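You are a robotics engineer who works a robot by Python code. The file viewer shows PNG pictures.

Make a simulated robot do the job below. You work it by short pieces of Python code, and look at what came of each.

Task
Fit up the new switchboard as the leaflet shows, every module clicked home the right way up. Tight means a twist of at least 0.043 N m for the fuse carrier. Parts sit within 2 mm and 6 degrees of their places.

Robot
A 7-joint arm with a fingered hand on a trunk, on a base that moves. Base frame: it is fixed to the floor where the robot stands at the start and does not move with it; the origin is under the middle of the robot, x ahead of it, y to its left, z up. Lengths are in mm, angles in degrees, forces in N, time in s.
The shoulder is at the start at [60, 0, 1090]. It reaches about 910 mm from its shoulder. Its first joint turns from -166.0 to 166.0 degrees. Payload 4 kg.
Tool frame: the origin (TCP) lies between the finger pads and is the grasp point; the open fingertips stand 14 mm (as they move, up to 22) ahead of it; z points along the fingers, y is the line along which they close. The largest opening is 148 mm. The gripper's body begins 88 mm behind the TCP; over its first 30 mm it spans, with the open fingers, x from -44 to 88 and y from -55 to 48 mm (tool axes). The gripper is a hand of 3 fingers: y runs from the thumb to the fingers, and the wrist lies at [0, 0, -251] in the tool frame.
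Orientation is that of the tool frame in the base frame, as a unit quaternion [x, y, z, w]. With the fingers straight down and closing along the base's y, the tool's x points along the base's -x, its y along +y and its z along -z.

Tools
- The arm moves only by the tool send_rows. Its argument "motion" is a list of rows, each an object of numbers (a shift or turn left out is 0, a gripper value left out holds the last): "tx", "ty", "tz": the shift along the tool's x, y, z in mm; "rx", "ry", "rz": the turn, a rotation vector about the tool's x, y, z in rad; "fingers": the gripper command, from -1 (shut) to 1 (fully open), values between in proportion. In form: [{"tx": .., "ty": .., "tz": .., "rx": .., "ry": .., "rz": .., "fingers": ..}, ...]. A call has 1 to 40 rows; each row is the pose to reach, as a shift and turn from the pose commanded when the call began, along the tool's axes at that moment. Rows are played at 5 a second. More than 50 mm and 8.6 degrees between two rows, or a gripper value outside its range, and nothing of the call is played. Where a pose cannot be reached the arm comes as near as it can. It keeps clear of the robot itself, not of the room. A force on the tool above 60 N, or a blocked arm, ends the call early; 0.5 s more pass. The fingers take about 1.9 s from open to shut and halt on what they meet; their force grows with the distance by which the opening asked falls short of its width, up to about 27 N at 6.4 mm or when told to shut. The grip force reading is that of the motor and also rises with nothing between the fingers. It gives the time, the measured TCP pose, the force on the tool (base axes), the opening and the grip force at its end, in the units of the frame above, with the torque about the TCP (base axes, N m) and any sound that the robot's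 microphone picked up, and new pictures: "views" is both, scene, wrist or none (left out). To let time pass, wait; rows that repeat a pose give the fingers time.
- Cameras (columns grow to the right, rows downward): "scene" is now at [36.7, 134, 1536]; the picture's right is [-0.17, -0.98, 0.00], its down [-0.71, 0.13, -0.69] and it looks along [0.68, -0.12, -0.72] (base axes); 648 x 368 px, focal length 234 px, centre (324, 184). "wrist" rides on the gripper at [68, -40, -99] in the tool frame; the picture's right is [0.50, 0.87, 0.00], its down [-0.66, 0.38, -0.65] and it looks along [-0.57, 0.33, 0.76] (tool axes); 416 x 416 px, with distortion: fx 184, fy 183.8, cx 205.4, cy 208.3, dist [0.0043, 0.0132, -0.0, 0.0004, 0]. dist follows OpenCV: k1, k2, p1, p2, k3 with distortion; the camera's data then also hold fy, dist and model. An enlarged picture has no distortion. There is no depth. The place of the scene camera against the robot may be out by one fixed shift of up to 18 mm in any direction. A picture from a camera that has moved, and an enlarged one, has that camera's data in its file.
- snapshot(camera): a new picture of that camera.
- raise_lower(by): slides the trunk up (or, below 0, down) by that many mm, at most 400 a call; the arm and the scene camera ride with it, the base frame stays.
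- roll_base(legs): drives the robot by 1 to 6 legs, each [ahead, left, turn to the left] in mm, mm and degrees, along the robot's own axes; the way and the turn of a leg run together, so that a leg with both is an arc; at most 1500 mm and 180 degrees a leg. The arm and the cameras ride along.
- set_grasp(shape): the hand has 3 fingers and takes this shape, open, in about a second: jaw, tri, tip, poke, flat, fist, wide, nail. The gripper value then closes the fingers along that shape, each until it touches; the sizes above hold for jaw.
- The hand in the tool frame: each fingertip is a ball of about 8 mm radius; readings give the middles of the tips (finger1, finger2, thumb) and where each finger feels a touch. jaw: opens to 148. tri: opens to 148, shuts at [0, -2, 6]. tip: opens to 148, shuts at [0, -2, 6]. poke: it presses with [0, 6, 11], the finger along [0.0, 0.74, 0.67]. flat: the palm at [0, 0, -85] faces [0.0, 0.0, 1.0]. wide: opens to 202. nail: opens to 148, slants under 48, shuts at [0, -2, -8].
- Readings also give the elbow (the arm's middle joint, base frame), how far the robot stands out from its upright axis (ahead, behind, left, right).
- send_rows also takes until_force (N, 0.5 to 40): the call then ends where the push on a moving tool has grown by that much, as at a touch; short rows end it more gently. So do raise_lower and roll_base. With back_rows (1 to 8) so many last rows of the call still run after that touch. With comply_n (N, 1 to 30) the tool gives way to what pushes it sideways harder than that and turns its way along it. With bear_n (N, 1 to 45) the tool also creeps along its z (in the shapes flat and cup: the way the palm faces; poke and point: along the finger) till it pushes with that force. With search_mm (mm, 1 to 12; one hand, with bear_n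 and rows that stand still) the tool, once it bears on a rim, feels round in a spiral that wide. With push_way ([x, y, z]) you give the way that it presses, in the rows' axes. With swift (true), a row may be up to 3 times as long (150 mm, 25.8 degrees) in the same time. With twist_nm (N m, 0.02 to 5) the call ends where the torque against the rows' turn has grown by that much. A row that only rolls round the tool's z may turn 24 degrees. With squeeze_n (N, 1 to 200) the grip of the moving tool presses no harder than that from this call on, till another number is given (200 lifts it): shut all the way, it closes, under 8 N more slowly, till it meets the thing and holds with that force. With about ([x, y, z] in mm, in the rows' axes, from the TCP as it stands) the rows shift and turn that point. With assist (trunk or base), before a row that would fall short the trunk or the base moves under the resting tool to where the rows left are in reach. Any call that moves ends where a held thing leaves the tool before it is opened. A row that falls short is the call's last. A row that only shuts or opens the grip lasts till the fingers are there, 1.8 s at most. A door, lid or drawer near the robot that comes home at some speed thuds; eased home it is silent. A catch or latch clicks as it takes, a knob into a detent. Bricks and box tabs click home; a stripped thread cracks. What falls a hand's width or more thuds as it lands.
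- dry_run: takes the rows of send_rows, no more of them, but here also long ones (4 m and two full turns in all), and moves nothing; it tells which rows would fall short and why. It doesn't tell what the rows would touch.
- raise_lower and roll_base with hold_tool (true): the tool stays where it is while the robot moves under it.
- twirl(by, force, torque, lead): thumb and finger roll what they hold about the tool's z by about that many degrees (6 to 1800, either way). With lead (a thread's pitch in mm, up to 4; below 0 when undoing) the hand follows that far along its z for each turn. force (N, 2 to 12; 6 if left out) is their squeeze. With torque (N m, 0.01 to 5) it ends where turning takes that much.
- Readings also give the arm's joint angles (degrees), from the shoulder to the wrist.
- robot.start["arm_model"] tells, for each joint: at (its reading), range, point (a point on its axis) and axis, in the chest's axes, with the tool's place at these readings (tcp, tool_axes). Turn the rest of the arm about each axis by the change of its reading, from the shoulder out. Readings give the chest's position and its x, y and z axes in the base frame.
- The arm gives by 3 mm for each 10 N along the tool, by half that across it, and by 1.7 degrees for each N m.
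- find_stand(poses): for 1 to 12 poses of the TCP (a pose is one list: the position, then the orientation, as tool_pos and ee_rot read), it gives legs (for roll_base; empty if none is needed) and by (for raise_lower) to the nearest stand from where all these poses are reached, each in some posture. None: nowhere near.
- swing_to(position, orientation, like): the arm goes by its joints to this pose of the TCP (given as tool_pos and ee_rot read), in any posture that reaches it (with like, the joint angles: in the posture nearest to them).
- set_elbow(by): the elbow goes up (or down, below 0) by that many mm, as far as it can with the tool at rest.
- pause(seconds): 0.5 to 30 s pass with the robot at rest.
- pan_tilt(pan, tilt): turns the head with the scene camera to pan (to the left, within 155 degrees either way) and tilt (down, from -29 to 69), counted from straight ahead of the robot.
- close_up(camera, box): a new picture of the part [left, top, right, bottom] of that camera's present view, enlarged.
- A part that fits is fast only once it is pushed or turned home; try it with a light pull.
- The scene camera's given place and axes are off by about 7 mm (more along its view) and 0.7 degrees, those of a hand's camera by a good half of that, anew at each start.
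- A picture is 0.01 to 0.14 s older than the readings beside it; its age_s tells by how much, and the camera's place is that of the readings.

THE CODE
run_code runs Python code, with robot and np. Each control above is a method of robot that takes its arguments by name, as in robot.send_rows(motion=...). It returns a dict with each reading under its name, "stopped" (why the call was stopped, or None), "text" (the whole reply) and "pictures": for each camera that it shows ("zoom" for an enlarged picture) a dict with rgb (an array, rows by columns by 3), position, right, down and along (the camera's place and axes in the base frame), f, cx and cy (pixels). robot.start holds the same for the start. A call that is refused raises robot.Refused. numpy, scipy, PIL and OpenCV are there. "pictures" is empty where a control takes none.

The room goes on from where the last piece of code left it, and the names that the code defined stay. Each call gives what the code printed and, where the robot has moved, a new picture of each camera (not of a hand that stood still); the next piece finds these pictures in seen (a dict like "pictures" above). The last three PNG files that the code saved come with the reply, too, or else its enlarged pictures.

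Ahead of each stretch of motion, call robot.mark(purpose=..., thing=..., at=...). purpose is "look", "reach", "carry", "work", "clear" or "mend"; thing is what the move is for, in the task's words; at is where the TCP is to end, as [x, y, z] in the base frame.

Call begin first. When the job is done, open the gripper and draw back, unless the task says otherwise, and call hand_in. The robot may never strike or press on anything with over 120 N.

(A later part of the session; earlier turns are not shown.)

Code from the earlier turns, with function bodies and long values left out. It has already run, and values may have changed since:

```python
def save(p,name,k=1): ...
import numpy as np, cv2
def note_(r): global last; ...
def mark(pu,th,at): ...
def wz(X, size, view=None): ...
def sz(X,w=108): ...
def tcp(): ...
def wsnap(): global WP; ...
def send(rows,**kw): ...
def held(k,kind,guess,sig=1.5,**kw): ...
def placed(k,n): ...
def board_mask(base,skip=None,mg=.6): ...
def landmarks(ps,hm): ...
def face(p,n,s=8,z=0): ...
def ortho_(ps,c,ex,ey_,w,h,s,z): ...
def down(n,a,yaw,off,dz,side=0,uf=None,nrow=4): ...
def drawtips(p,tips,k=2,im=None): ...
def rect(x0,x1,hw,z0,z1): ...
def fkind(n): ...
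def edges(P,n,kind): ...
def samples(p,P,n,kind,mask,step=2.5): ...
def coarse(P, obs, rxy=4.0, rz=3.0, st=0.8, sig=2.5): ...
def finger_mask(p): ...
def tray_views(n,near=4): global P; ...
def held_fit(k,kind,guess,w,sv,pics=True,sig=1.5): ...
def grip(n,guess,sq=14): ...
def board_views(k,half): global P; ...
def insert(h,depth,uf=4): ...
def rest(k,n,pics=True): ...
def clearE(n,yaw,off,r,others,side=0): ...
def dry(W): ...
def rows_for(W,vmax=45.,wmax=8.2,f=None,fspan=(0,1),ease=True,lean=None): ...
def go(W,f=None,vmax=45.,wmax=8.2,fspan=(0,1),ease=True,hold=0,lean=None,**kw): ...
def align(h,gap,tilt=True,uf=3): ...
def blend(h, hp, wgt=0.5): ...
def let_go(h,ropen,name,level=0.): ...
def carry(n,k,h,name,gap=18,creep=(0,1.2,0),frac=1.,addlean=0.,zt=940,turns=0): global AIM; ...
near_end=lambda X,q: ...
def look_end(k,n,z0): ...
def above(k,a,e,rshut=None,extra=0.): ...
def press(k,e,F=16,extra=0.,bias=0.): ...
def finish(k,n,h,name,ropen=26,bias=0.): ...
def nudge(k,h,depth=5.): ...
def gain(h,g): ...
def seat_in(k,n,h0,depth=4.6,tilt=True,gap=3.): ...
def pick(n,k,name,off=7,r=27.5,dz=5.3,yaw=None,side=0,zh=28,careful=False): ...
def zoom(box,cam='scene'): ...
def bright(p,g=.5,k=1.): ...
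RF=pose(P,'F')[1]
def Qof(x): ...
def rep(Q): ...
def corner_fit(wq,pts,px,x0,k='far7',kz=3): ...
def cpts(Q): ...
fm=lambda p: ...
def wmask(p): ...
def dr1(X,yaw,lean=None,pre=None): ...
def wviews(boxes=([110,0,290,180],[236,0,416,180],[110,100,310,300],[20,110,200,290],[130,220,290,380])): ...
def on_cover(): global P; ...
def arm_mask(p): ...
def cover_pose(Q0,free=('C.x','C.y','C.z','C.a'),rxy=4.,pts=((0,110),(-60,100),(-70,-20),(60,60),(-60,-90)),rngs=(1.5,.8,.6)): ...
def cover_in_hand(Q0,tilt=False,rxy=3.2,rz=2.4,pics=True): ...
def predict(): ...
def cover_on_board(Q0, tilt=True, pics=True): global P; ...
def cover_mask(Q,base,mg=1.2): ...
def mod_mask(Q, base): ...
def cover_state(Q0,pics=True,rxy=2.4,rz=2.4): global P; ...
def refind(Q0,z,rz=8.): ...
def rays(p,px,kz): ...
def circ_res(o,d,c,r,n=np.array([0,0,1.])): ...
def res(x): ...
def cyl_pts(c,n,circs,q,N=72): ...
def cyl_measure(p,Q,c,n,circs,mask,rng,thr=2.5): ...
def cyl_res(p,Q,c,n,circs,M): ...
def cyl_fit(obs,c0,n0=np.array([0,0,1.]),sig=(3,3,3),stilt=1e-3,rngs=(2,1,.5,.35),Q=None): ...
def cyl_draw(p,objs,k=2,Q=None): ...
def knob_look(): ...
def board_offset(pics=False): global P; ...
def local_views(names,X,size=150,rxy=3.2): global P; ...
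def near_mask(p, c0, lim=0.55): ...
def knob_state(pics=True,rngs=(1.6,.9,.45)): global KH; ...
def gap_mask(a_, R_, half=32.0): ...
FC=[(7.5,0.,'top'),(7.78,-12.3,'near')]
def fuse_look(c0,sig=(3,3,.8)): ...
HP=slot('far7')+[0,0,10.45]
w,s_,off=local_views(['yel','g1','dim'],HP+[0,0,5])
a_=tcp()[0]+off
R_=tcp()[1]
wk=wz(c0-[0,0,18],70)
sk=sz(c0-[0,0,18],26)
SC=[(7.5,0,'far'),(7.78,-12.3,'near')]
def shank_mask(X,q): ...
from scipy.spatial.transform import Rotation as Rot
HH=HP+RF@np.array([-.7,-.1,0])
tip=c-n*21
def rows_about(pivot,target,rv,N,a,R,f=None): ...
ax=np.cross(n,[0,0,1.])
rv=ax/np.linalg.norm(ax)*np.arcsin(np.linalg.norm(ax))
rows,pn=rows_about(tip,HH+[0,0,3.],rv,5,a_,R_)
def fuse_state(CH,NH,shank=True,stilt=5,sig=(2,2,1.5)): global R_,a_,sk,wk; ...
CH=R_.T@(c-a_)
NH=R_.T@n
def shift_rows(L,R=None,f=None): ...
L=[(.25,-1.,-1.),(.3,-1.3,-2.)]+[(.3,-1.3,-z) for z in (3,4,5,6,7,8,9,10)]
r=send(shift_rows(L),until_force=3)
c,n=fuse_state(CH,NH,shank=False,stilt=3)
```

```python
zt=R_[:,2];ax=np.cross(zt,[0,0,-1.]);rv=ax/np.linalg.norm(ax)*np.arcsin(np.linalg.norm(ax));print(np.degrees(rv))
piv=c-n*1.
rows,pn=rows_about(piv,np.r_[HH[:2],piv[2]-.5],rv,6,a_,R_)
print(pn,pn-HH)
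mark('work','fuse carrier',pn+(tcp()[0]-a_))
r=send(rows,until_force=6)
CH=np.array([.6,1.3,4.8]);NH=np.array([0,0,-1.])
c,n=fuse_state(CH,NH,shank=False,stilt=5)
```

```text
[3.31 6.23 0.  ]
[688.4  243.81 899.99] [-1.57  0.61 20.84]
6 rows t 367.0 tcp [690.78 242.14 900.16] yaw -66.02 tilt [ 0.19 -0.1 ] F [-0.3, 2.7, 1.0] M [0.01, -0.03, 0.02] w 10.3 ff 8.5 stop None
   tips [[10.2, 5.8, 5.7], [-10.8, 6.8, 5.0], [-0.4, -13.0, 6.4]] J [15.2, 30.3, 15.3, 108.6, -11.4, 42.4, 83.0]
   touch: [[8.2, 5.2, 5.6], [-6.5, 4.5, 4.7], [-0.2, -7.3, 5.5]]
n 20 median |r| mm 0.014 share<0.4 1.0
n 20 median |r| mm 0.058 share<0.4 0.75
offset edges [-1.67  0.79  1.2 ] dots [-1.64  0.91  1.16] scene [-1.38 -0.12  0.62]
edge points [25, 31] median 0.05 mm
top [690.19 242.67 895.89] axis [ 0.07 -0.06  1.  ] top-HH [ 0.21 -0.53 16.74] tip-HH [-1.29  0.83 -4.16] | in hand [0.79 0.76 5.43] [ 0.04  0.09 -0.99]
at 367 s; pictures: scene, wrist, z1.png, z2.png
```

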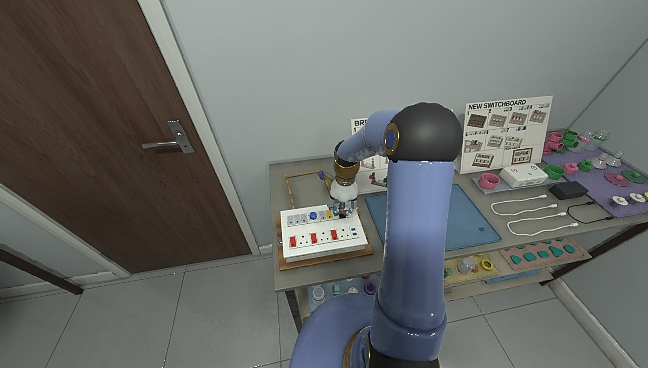

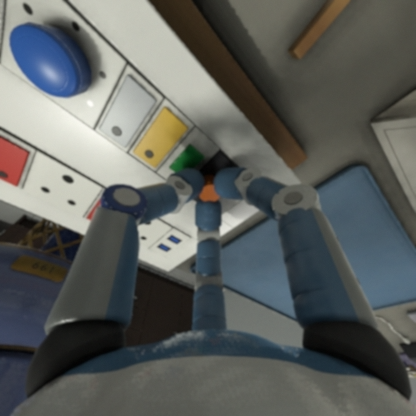

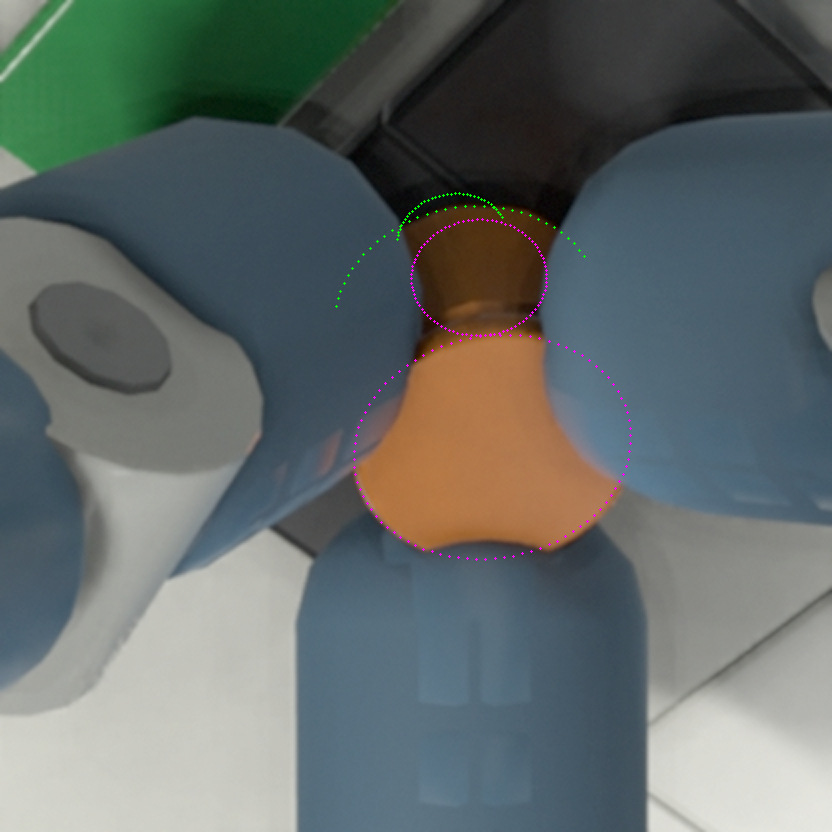

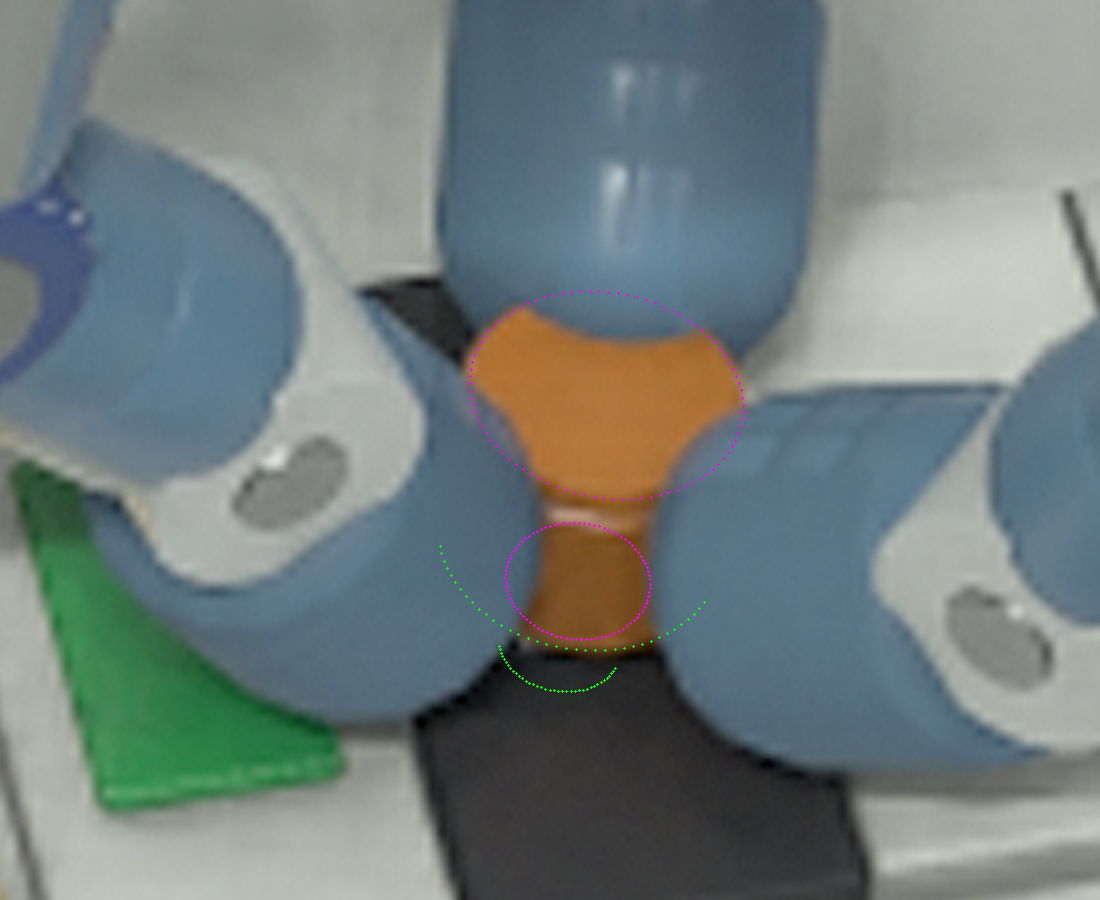

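```python
L=[(-.4,.6,-.3),(-.7,1.,-.8),(-.7,1.,-1.4),(-.7,1.,-2.),(-.7,1.,-2.6),(-.7,1.,-3.2)]
mark('work','fuse carrier',tcp()[0]+L[-1])
r=send(shift_rows(L),until_force=3)
c,n=fuse_state(R_.T@(c-a_),NH,shank=False,stilt=5)
```

```text
6 rows t 368.4 tcp [689.19 242.54 898.51] yaw -66.15 tilt [0.22 0.01] F [-0.7, 0.3, 0.1] M [0.03, -0.08, -0.04] w 10.3 ff 8.5 stop stopped in row 5: the force on the tool changed by as much as was asked; the commanded pose now lies on the row's line, as far along as the tool got
   tips [[10.2, 5.8, 5.7], [-11.2, 5.2, 6.2], [-0.4, -13.0, 6.4]] J [15.0, 30.4, 15.2, 108.6, -11.4, 42.2, 83.2]
   touch: [[8.2, 5.0, 5.8], [-6.4, 3.9, 4.9], [0.1, -6.0, 5.4]]
   stopped in row 5: the force on the tool changed by as much as was asked; the commanded pose now lies on the row's line, as far along as the tool got
n 20 median |r| mm 0.017 share<0.4 1.0
n 20 median |r| mm 0.062 share<0.4 0.75
offset edges [-0.42  1.16  1.63] dots [-0.41  1.25  1.6 ] scene [-1.38 -0.15  0.63]
edge points [25, 31] median 0.07 mm
top [689.61 243.12 894.67] axis [-0.   -0.03  1.  ] top-HH [-0.37 -0.08 15.52] tip-HH [-0.35  0.62 -5.46] | in hand [0.47 0.95 5.44] [-0.01  0.03 -1.  ]
at 368 s; pictures: scene, wrist, z1.png, z2.png
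```

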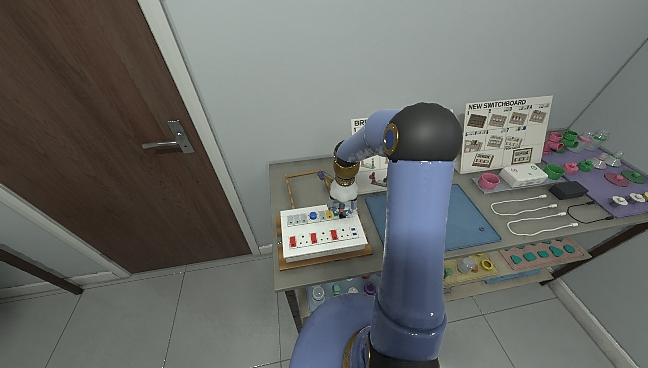

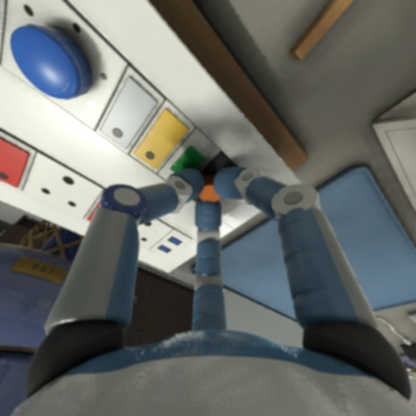

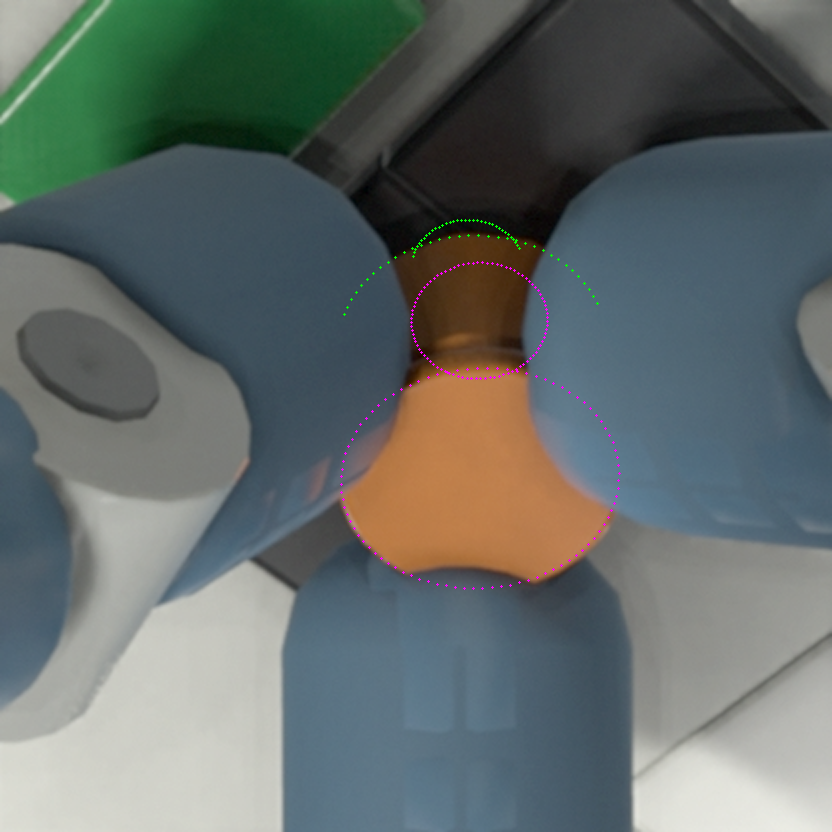

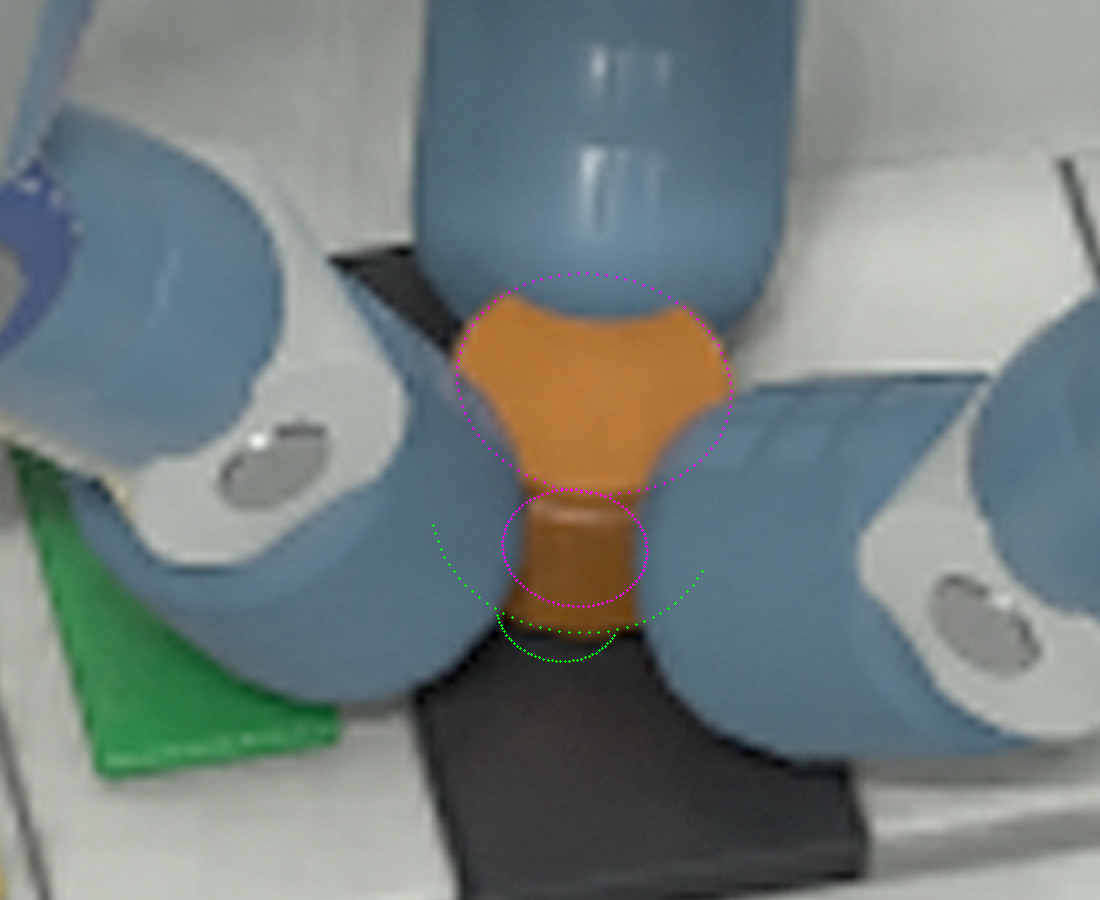

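```python
L=[(0.1,.1,-.6),(.2,.2,-1.2),(.2,.2,-1.8),(.2,.2,-2.4)]
mark('work','fuse carrier',tcp()[0]+L[-1])
r=send(shift_rows(L),until_force=2.5)
c,n=fuse_state(R_.T@(c-a_),NH,shank=False,stilt=5)
```

```text
4 rows t 369.4 tcp [689.25 243.52 898.01] yaw -66.08 tilt [ 0.27 -0.02] F [-0.3, -2.0, 2.3] M [-0.03, -0.07, 0.02] w 10.4 ff 8.0 stop None
   tips [[10.2, 5.8, 5.7], [-11.2, 5.2, 6.2], [0.2, -12.5, 5.6]] J [14.9, 30.5, 15.2, 108.5, -11.5, 42.1, 83.2]
   touch: [[7.5, 4.7, 4.8], [-5.6, 4.1, 5.2], [0.2, -7.1, 4.7]]
n 20 median |r| mm 0.007 share<0.4 1.0
n 20 median |r| mm 0.058 share<0.4 0.75
offset edges [-0.84  0.22  0.13] dots [-0.78  0.46  0.06] scene [-1.03 -0.15  0.88]
edge points [24, 29] median 0.12 mm
top [689.97 243.5  894.86] axis [-0.03 -0.01  1.  ] top-HH [-0.01  0.3  15.71] tip-HH [ 0.63  0.43 -5.28] | in hand [1.16 1.05 3.21] [-0.03 -0.   -1.  ]
at 369 s; pictures: scene, wrist, z1.png, z2.png
```

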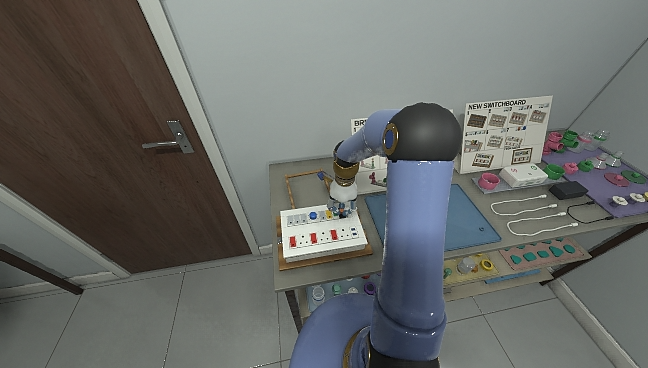

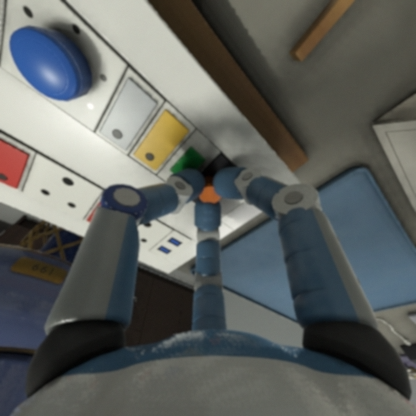

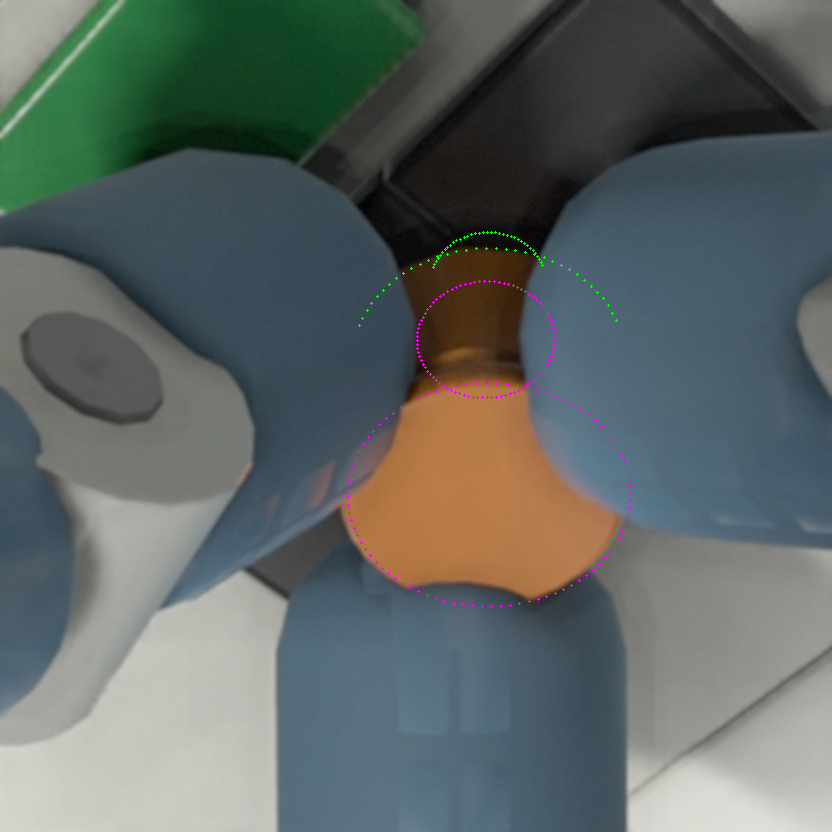

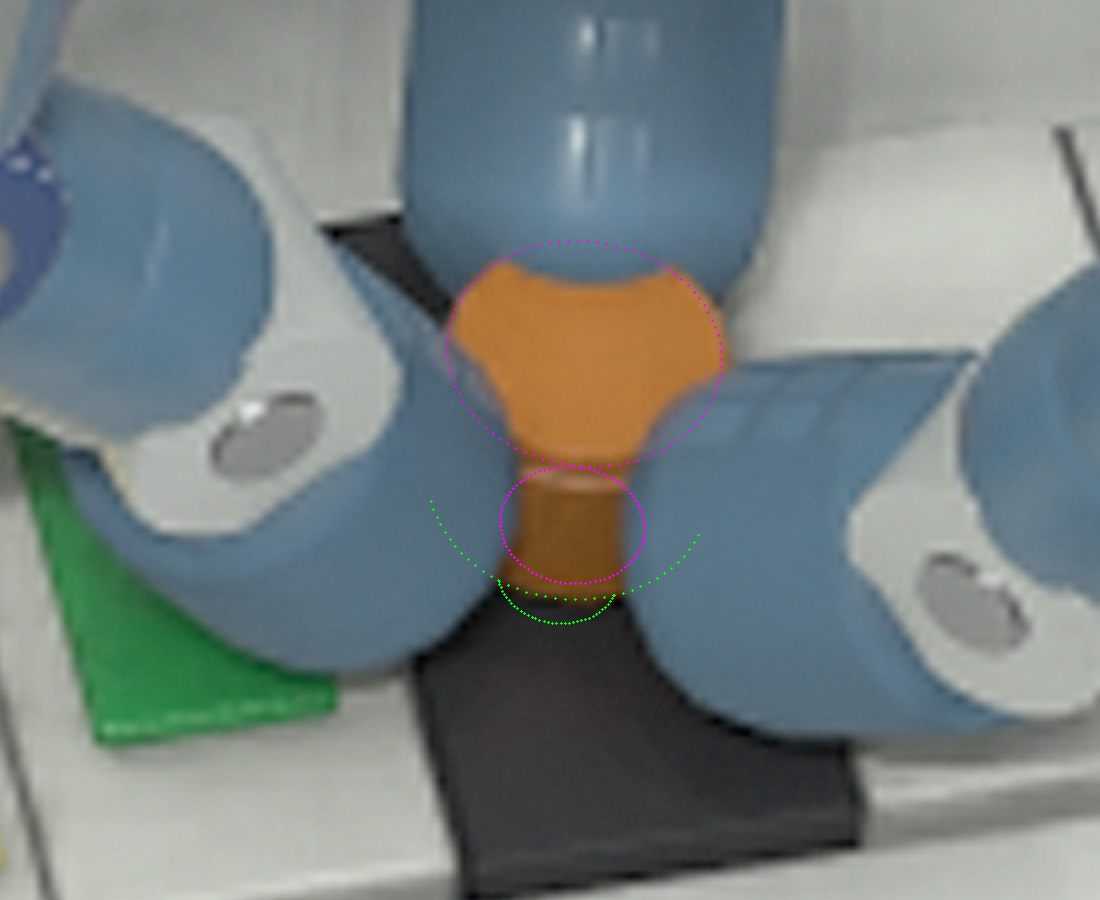

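```python
mark('work','fuse carrier',tcp()[0]-[0,0,1.5])
r=robot.twirl(by=360,force=6,torque=0.055,lead=1.25)
print(r['text'][:1500]);note_(r);wsnap()
c,n=fuse_state(np.array([.6,1.,4.6]),NH,shank=False,stilt=5)
```

```text
t: 395.8
tool_pos: [689.0, 241.7, 895.5]
ee_rot: [0.979, 0.202, -0.002, 0.0]
contact_force: [0.3, -3.2, 1.2]
mean force: [-0.34, -1.37, 0.35]
moment: [-0.01, 0.02, -0.04]
grip_width: 17.3
finger_force: 0.1
shape: tip
fingertips: [[14.5, 8.9, 5.6], [-13.0, 8.4, 5.5], [-0.5, -15.0, 4.5]]
touch: [-, -, [4.2, -13.1, 11.7]]
joint angles: [-10.7, 31.3, -17.0, 108.1, 12.8, 42.7, 63.6]
elbow: [445.1, 246.7, 1360.1]
trunk travel left (down, up): [-527.0, 63.0]
robot x, y, heading: [191.8, 170.2, 10.4]
stands out: [586.0, 351.0, 324.0, 320.0]
chest position: [190.1, 171.3, 1091.7]
chest axes: [[0.9836, 0.1806, 0.0], [-0.1806, 0.9836, 0.0001], [0.0, -0.0001, 1.0]]
head pan, tilt: [-10.0, 46.4]
fingers rolled: 360.0
strokes: 4
n 20 median |r| mm 0.005 share<0.4 1.0
n 20 median |r| mm 0.066 share<0.4 0.75
offset edges [-0.17  1.17 -0.35] dots [-0.14  1.37 -0.4 ] scene [-1.38 -0.16  0.63]
edge points [84, 31] median 0.04 mm
top [689.81 243.2  893.24] axis [-0.01 -0.02  1.  ] top-HH [-0.17  0.   14.09] tip-HH [ 0.07  0.46 -6.9 ] | in hand [1.   0.07 2.94] [-0.02  0.02 -1.  ]
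at 396 s; pictures: scene, wrist, z1.png, z2.png
```

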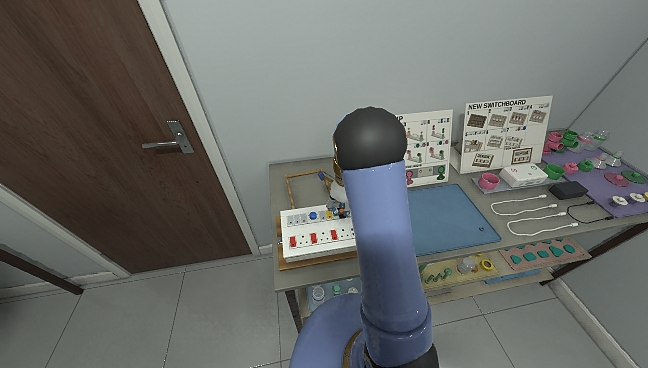

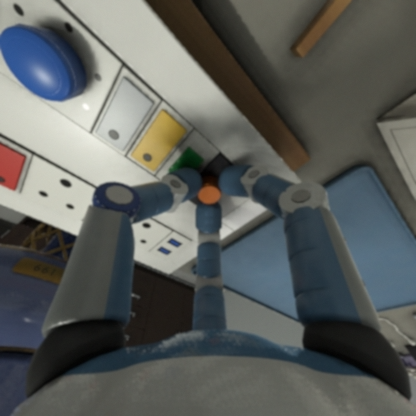

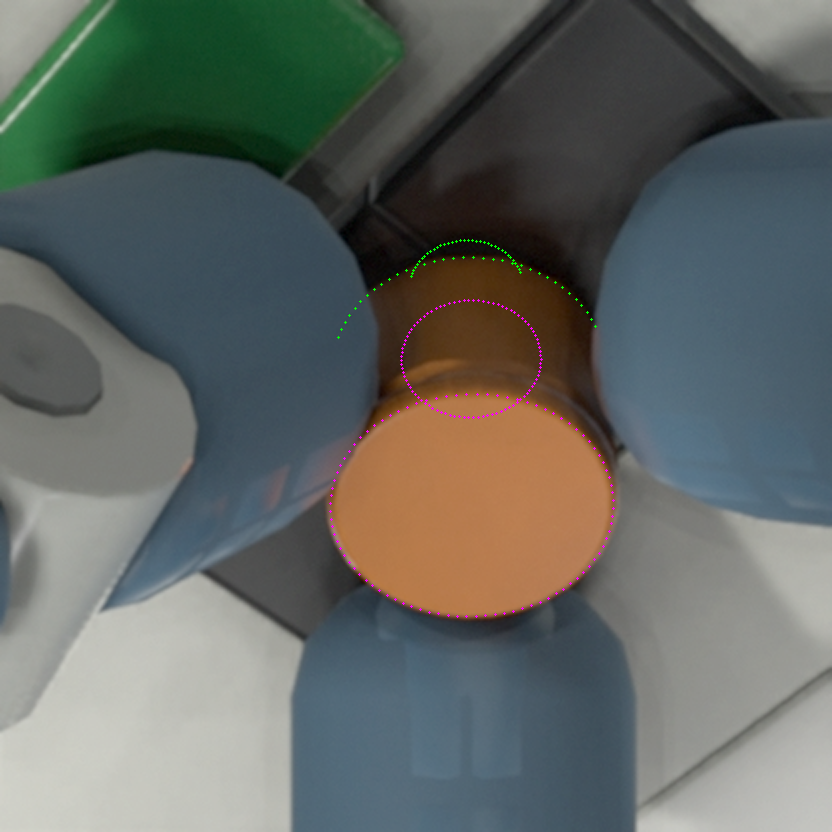

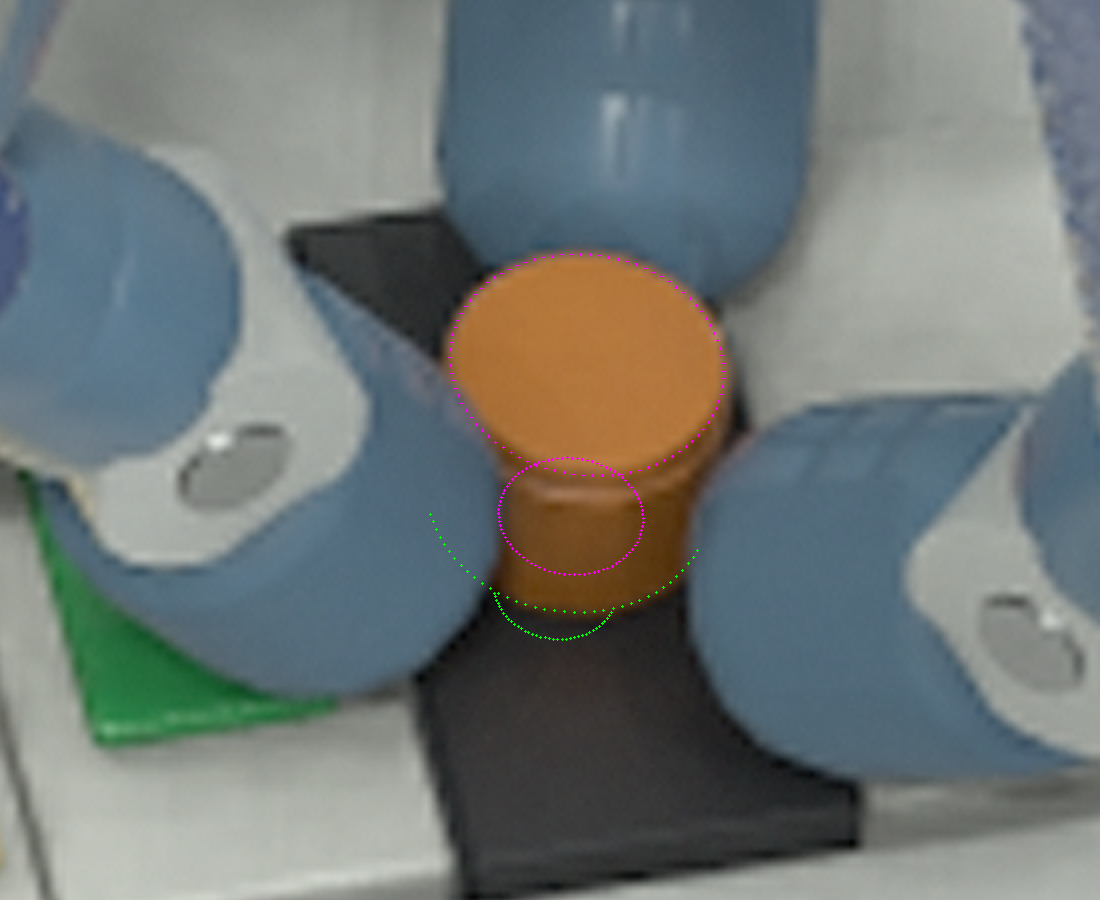

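```python
print(tcp(),a_-HH)
L=[(.1,.4,1.3),(.1,.4,1.3),(.1,.4,1.3)]
mark('work','fuse carrier',tcp()[0]+L[-1])
r=send(shift_rows(L))
print(r['text'][:420])
c,n=fuse_state(np.array([.6,.6,4.2]),NH,shank=False,stilt=.5)
print(a_-HH)
```

```text
(array([689.02, 241.51, 896.59]), array([[ 0.92,  0.4 , -0.  ],
       [ 0.4 , -0.92, -0.  ],
       [-0.01,  0.  , -1.  ]])) [-1.1  -0.32 17.04]
3 rows t 396.9 tcp [689.34 243.02 898.05] yaw -66.62 tilt [-0.2  -0.16] F [0.0, 1.0, 0.2] M [-0.03, 0.0, -0.01] w 18.6 ff 0.1 stop None
   tips [[14.5, 8.9, 5.6], [-13.0, 8.4, 5.5], [0.7, -17.5, 5.0]] J [-10.8, 31.2, -17.1, 108.0, 12.8, 42.9, 63.7]
   mean force: [-0.28, -0.18, 0.54]
t: 396.9
tool_pos: [688.7, 241.7, 896.4]
ee_rot: [0.979, 0.202, -0.002, 0.0]
contact_force: [0.0, 1.0, 0.2]
mean force: [-0.28, -0.18, 0.54]
moment: [-0.03, 0.0, -0.01]
grip_width: 18.6
finger_force: 0.1
shape: tip
fingertips: [[14.5, 8.9, 5.6], [-13.0, 8.4, 5.5], [0.7, -17.5, 5.0]]
joint angles: [-10.8, 31.2, -17.1, 108.0, 12.8, 42.9, 63.7]
elbow: [444.7, 249.2, 1362.6]
joints allow a turn about the tool's z of: [15
n 20 median |r| mm 0.008 share<0.4 1.0
n 20 median |r| mm 0.064 share<0.4 0.75
offset edges [-0.24  0.47 -0.11] dots [-0.22  0.63 -0.15] scene [-1.01 -0.12  0.89]
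edge points [87, 31] median 0.05 mm
top [690.06 243.35 893.69] axis [-0.01 -0.02  1.  ] top-HH [ 0.08  0.15 14.54] tip-HH [ 0.28  0.56 -6.45] | in hand [0.76 0.64 4.21] [-0.02  0.02 -1.  ]
[-0.86  0.45 18.75]
at 397 s; pictures: scene, wrist, z1.png, z2.png
```

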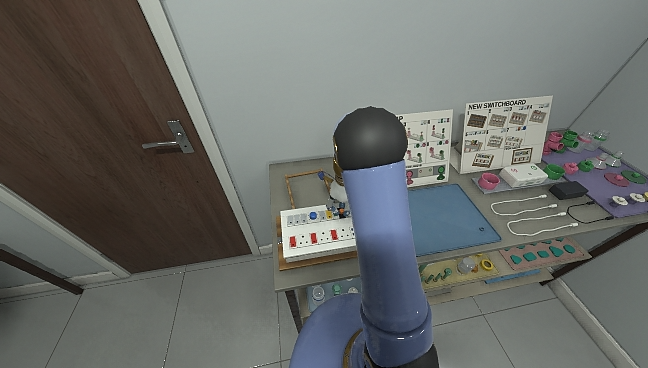

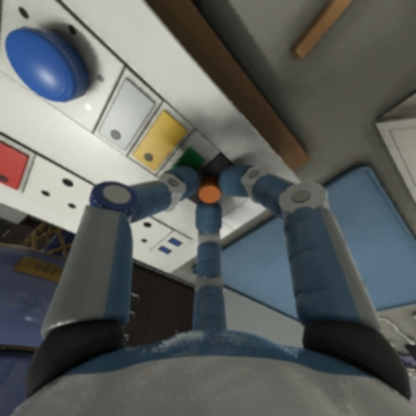

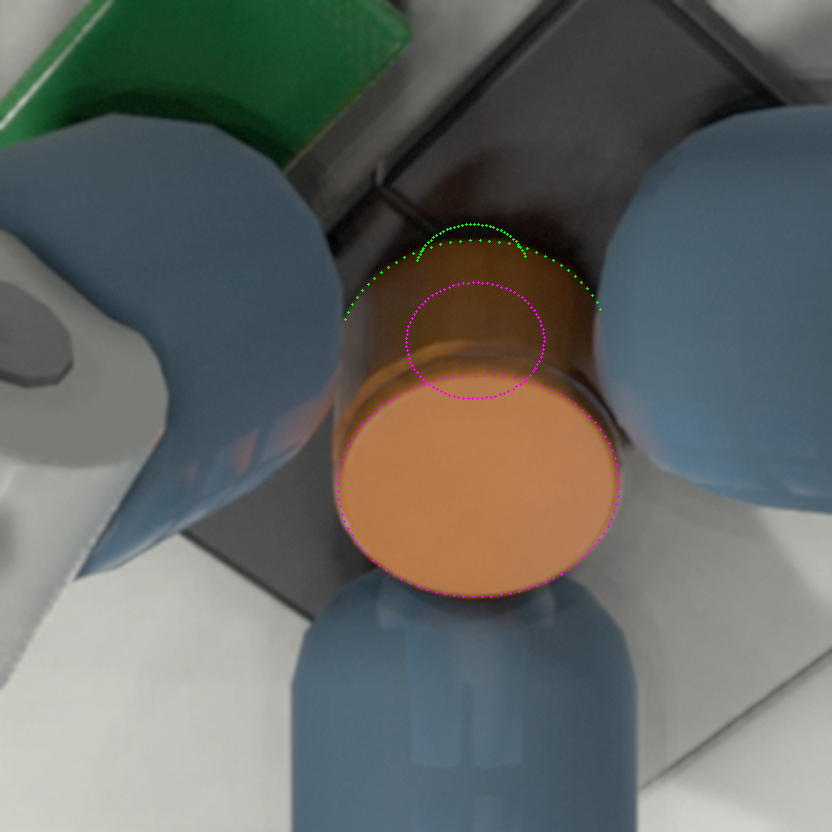

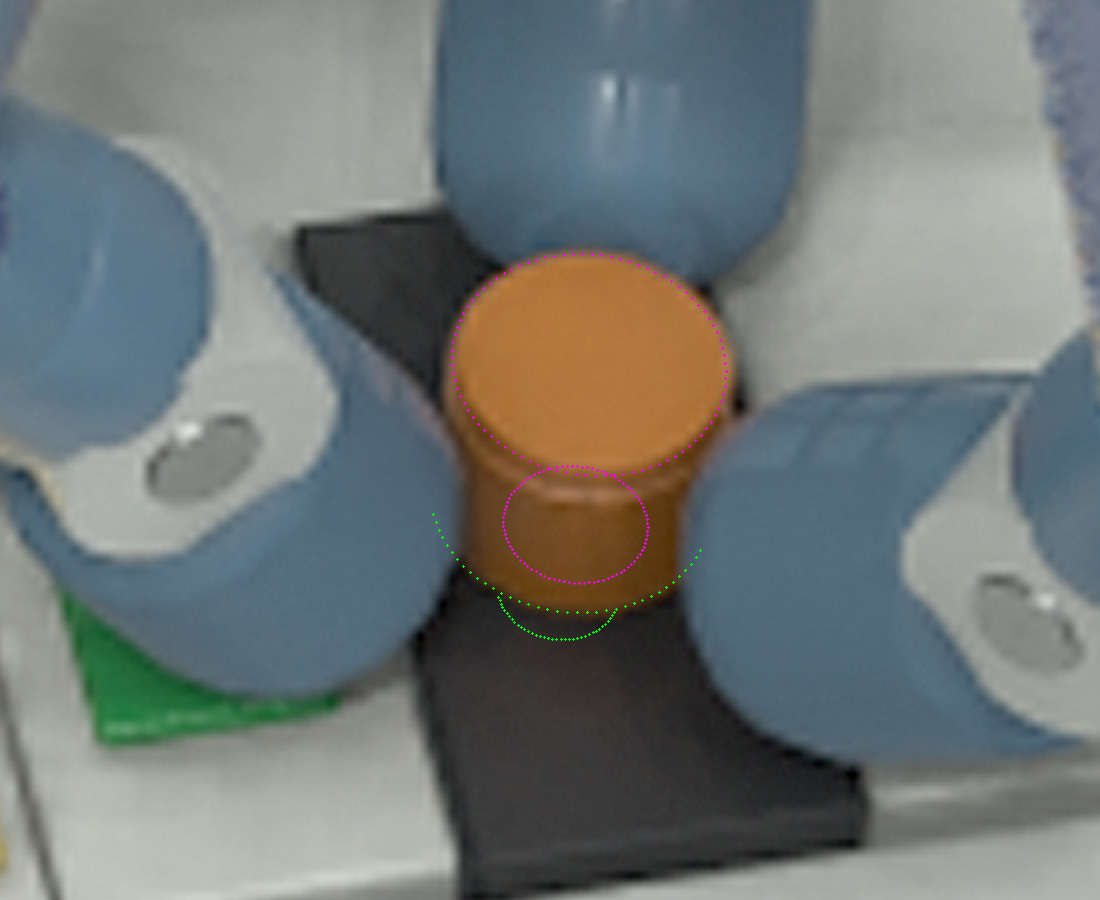

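```python
sk_prev=sk;c_prev=c.copy()
mark('work','fuse carrier',tcp()[0])
r=robot.twirl(by=900,force=6,torque=0.055,lead=0.15)
print(r['text'][:1500]);note_(r);wsnap()
c,n=fuse_state(np.array([.6,.6,5.6]),NH,shank=False,stilt=.5)
print(a_-HH)
```

```text
t: 423.6
tool_pos: [688.6, 241.9, 896.6]
ee_rot: [0.975, 0.221, -0.007, 0.0]
contact_force: [-0.3, 1.7, 2.8]
mean force: [0.09, 0.5, 0.87]
moment: [0.01, 0.07, 0.01]
grip_width: 17.8
finger_force: 0.2
shape: tip
fingertips: [[17.8, 8.7, 6.8], [-16.2, 8.8, 7.5], [-0.8, -18.6, 7.5]]
touch: [-, -, [3.3, -20.7, 15.8]]
joint angles: [-10.8, 31.4, -17.2, 107.5, 13.0, 43.7, 61.3]
elbow: [444.6, 245.4, 1360.7]
trunk travel left (down, up): [-527.0, 63.0]
robot x, y, heading: [191.8, 170.3, 10.4]
stands out: [585.0, 351.0, 325.0, 320.0]
chest position: [190.1, 171.6, 1091.7]
chest axes: [[0.9835, 0.1808, 0.0], [-0.1808, 0.9835, -0.0001], [0.0, 0.0001, 1.0]]
head pan, tilt: [-10.0, 46.4]
fingers rolled: 237.0
strokes: 4
stopped: the twist at the wrist rose to the torque asked for
n 20 median |r| mm 0.02 share<0.4 1.0
n 20 median |r| mm 0.058 share<0.4 0.75
offset edges [0.14 0.49 0.27] dots [0.17 0.57 0.24] scene [-1.38 -0.17  0.62]
edge points [95, 30] median 0.06 mm
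top [689.9  243.15 892.76] axis [ 0.01 -0.02  1.  ] top-HH [-0.08 -0.05 13.61] tip-HH [-0.2   0.45 -7.39] | in hand [0.41 0.97 5.78] [-0.02  0.02 -1.  ]
[-0.8   0.64 19.39]
at 424 s; pictures: scene, wrist, z1.png, z2.png
```

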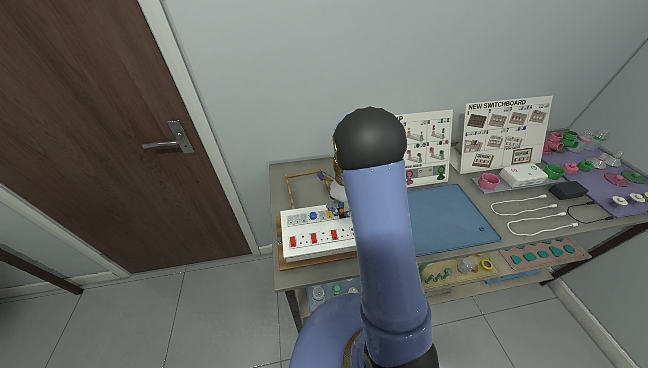

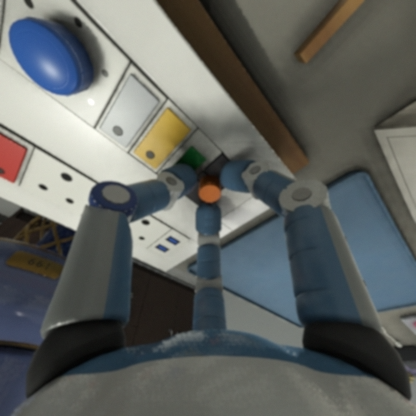

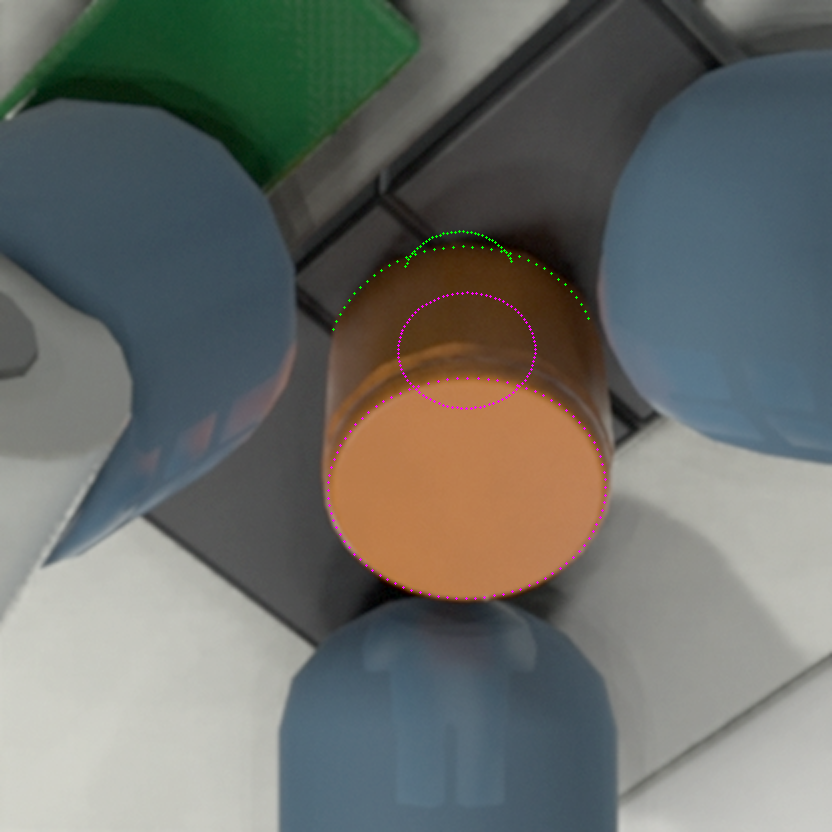

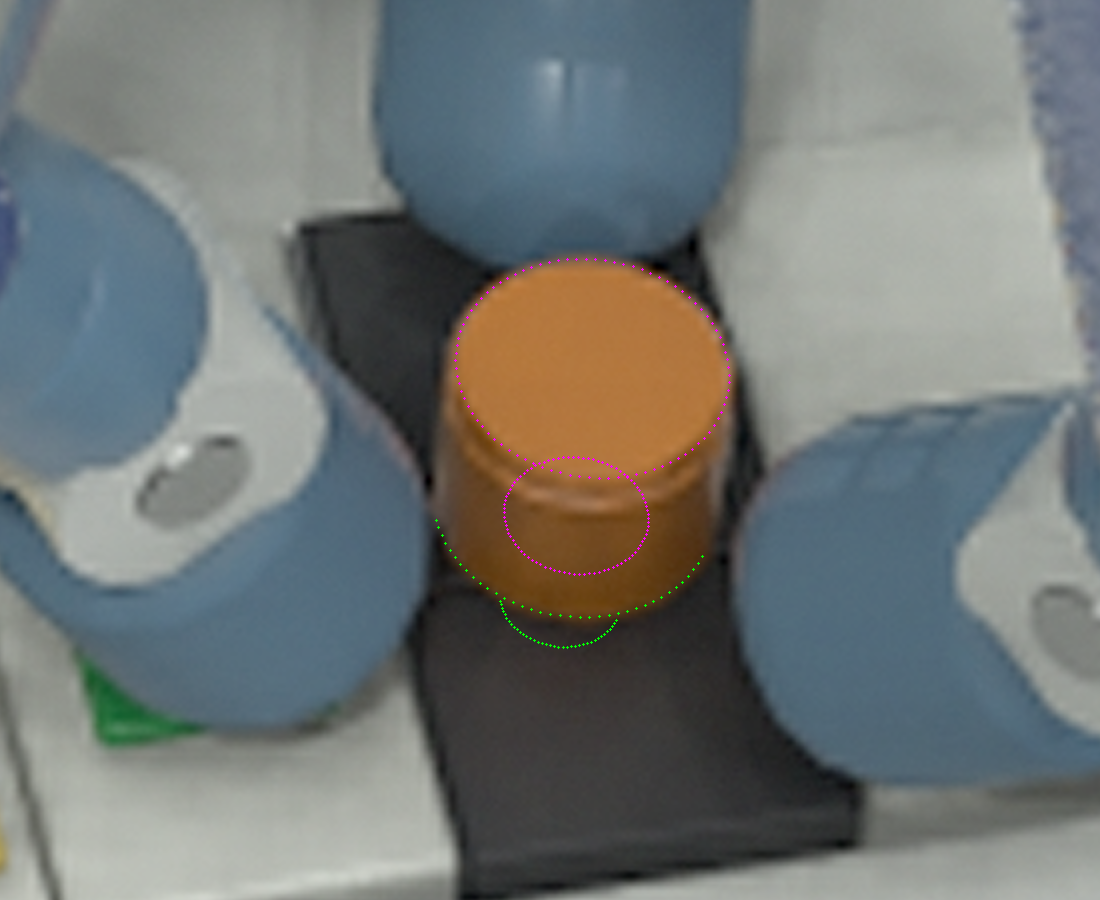

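```python
rr=[robot.snapshot(camera='wrist') for i in range(6)]
print([k for k in rr[0]]);print([(r.get('t'),r.get('moment'),r.get('contact_force')) for r in rr]);print(rr[0]['text'][:500])
# lens corners from the scene view
px=np.array([(102,742)],float)+[750,300]
o,d=rays(sk,px,4);print(((o+d*((HP[2]+1-o[2])/d[:,2])[:,None])-HH)@RF)
o,d=rays(wk,np.array([(419,42),(268,188)],float),2);print(((o+d*((HP[2]+1-o[2])/d[:,2])[:,None])-HH)@RF)
wb=wz(HH+[0,0,3],34);wb['view']=wk['view'];save(bright(wb,.5),'z1.png',2.5)
sb=sz(HH+[0,0,3],20);sb['view']=sk['view'];save(bright(sb,.5),'z2.png',2)
```

```text
['stopped', 'text', 'taken', 'pictures']
[(None, None, None), (None, None, None), (None, None, None), (None, None, None), (None, None, None), (None, None, None)]
taken
[[-10.75  29.45   1.  ]]
[[12.32 16.02  1.  ]
 [ 0.29 15.87  1.  ]]
at 424 s; pictures: z1.png, z2.png
```

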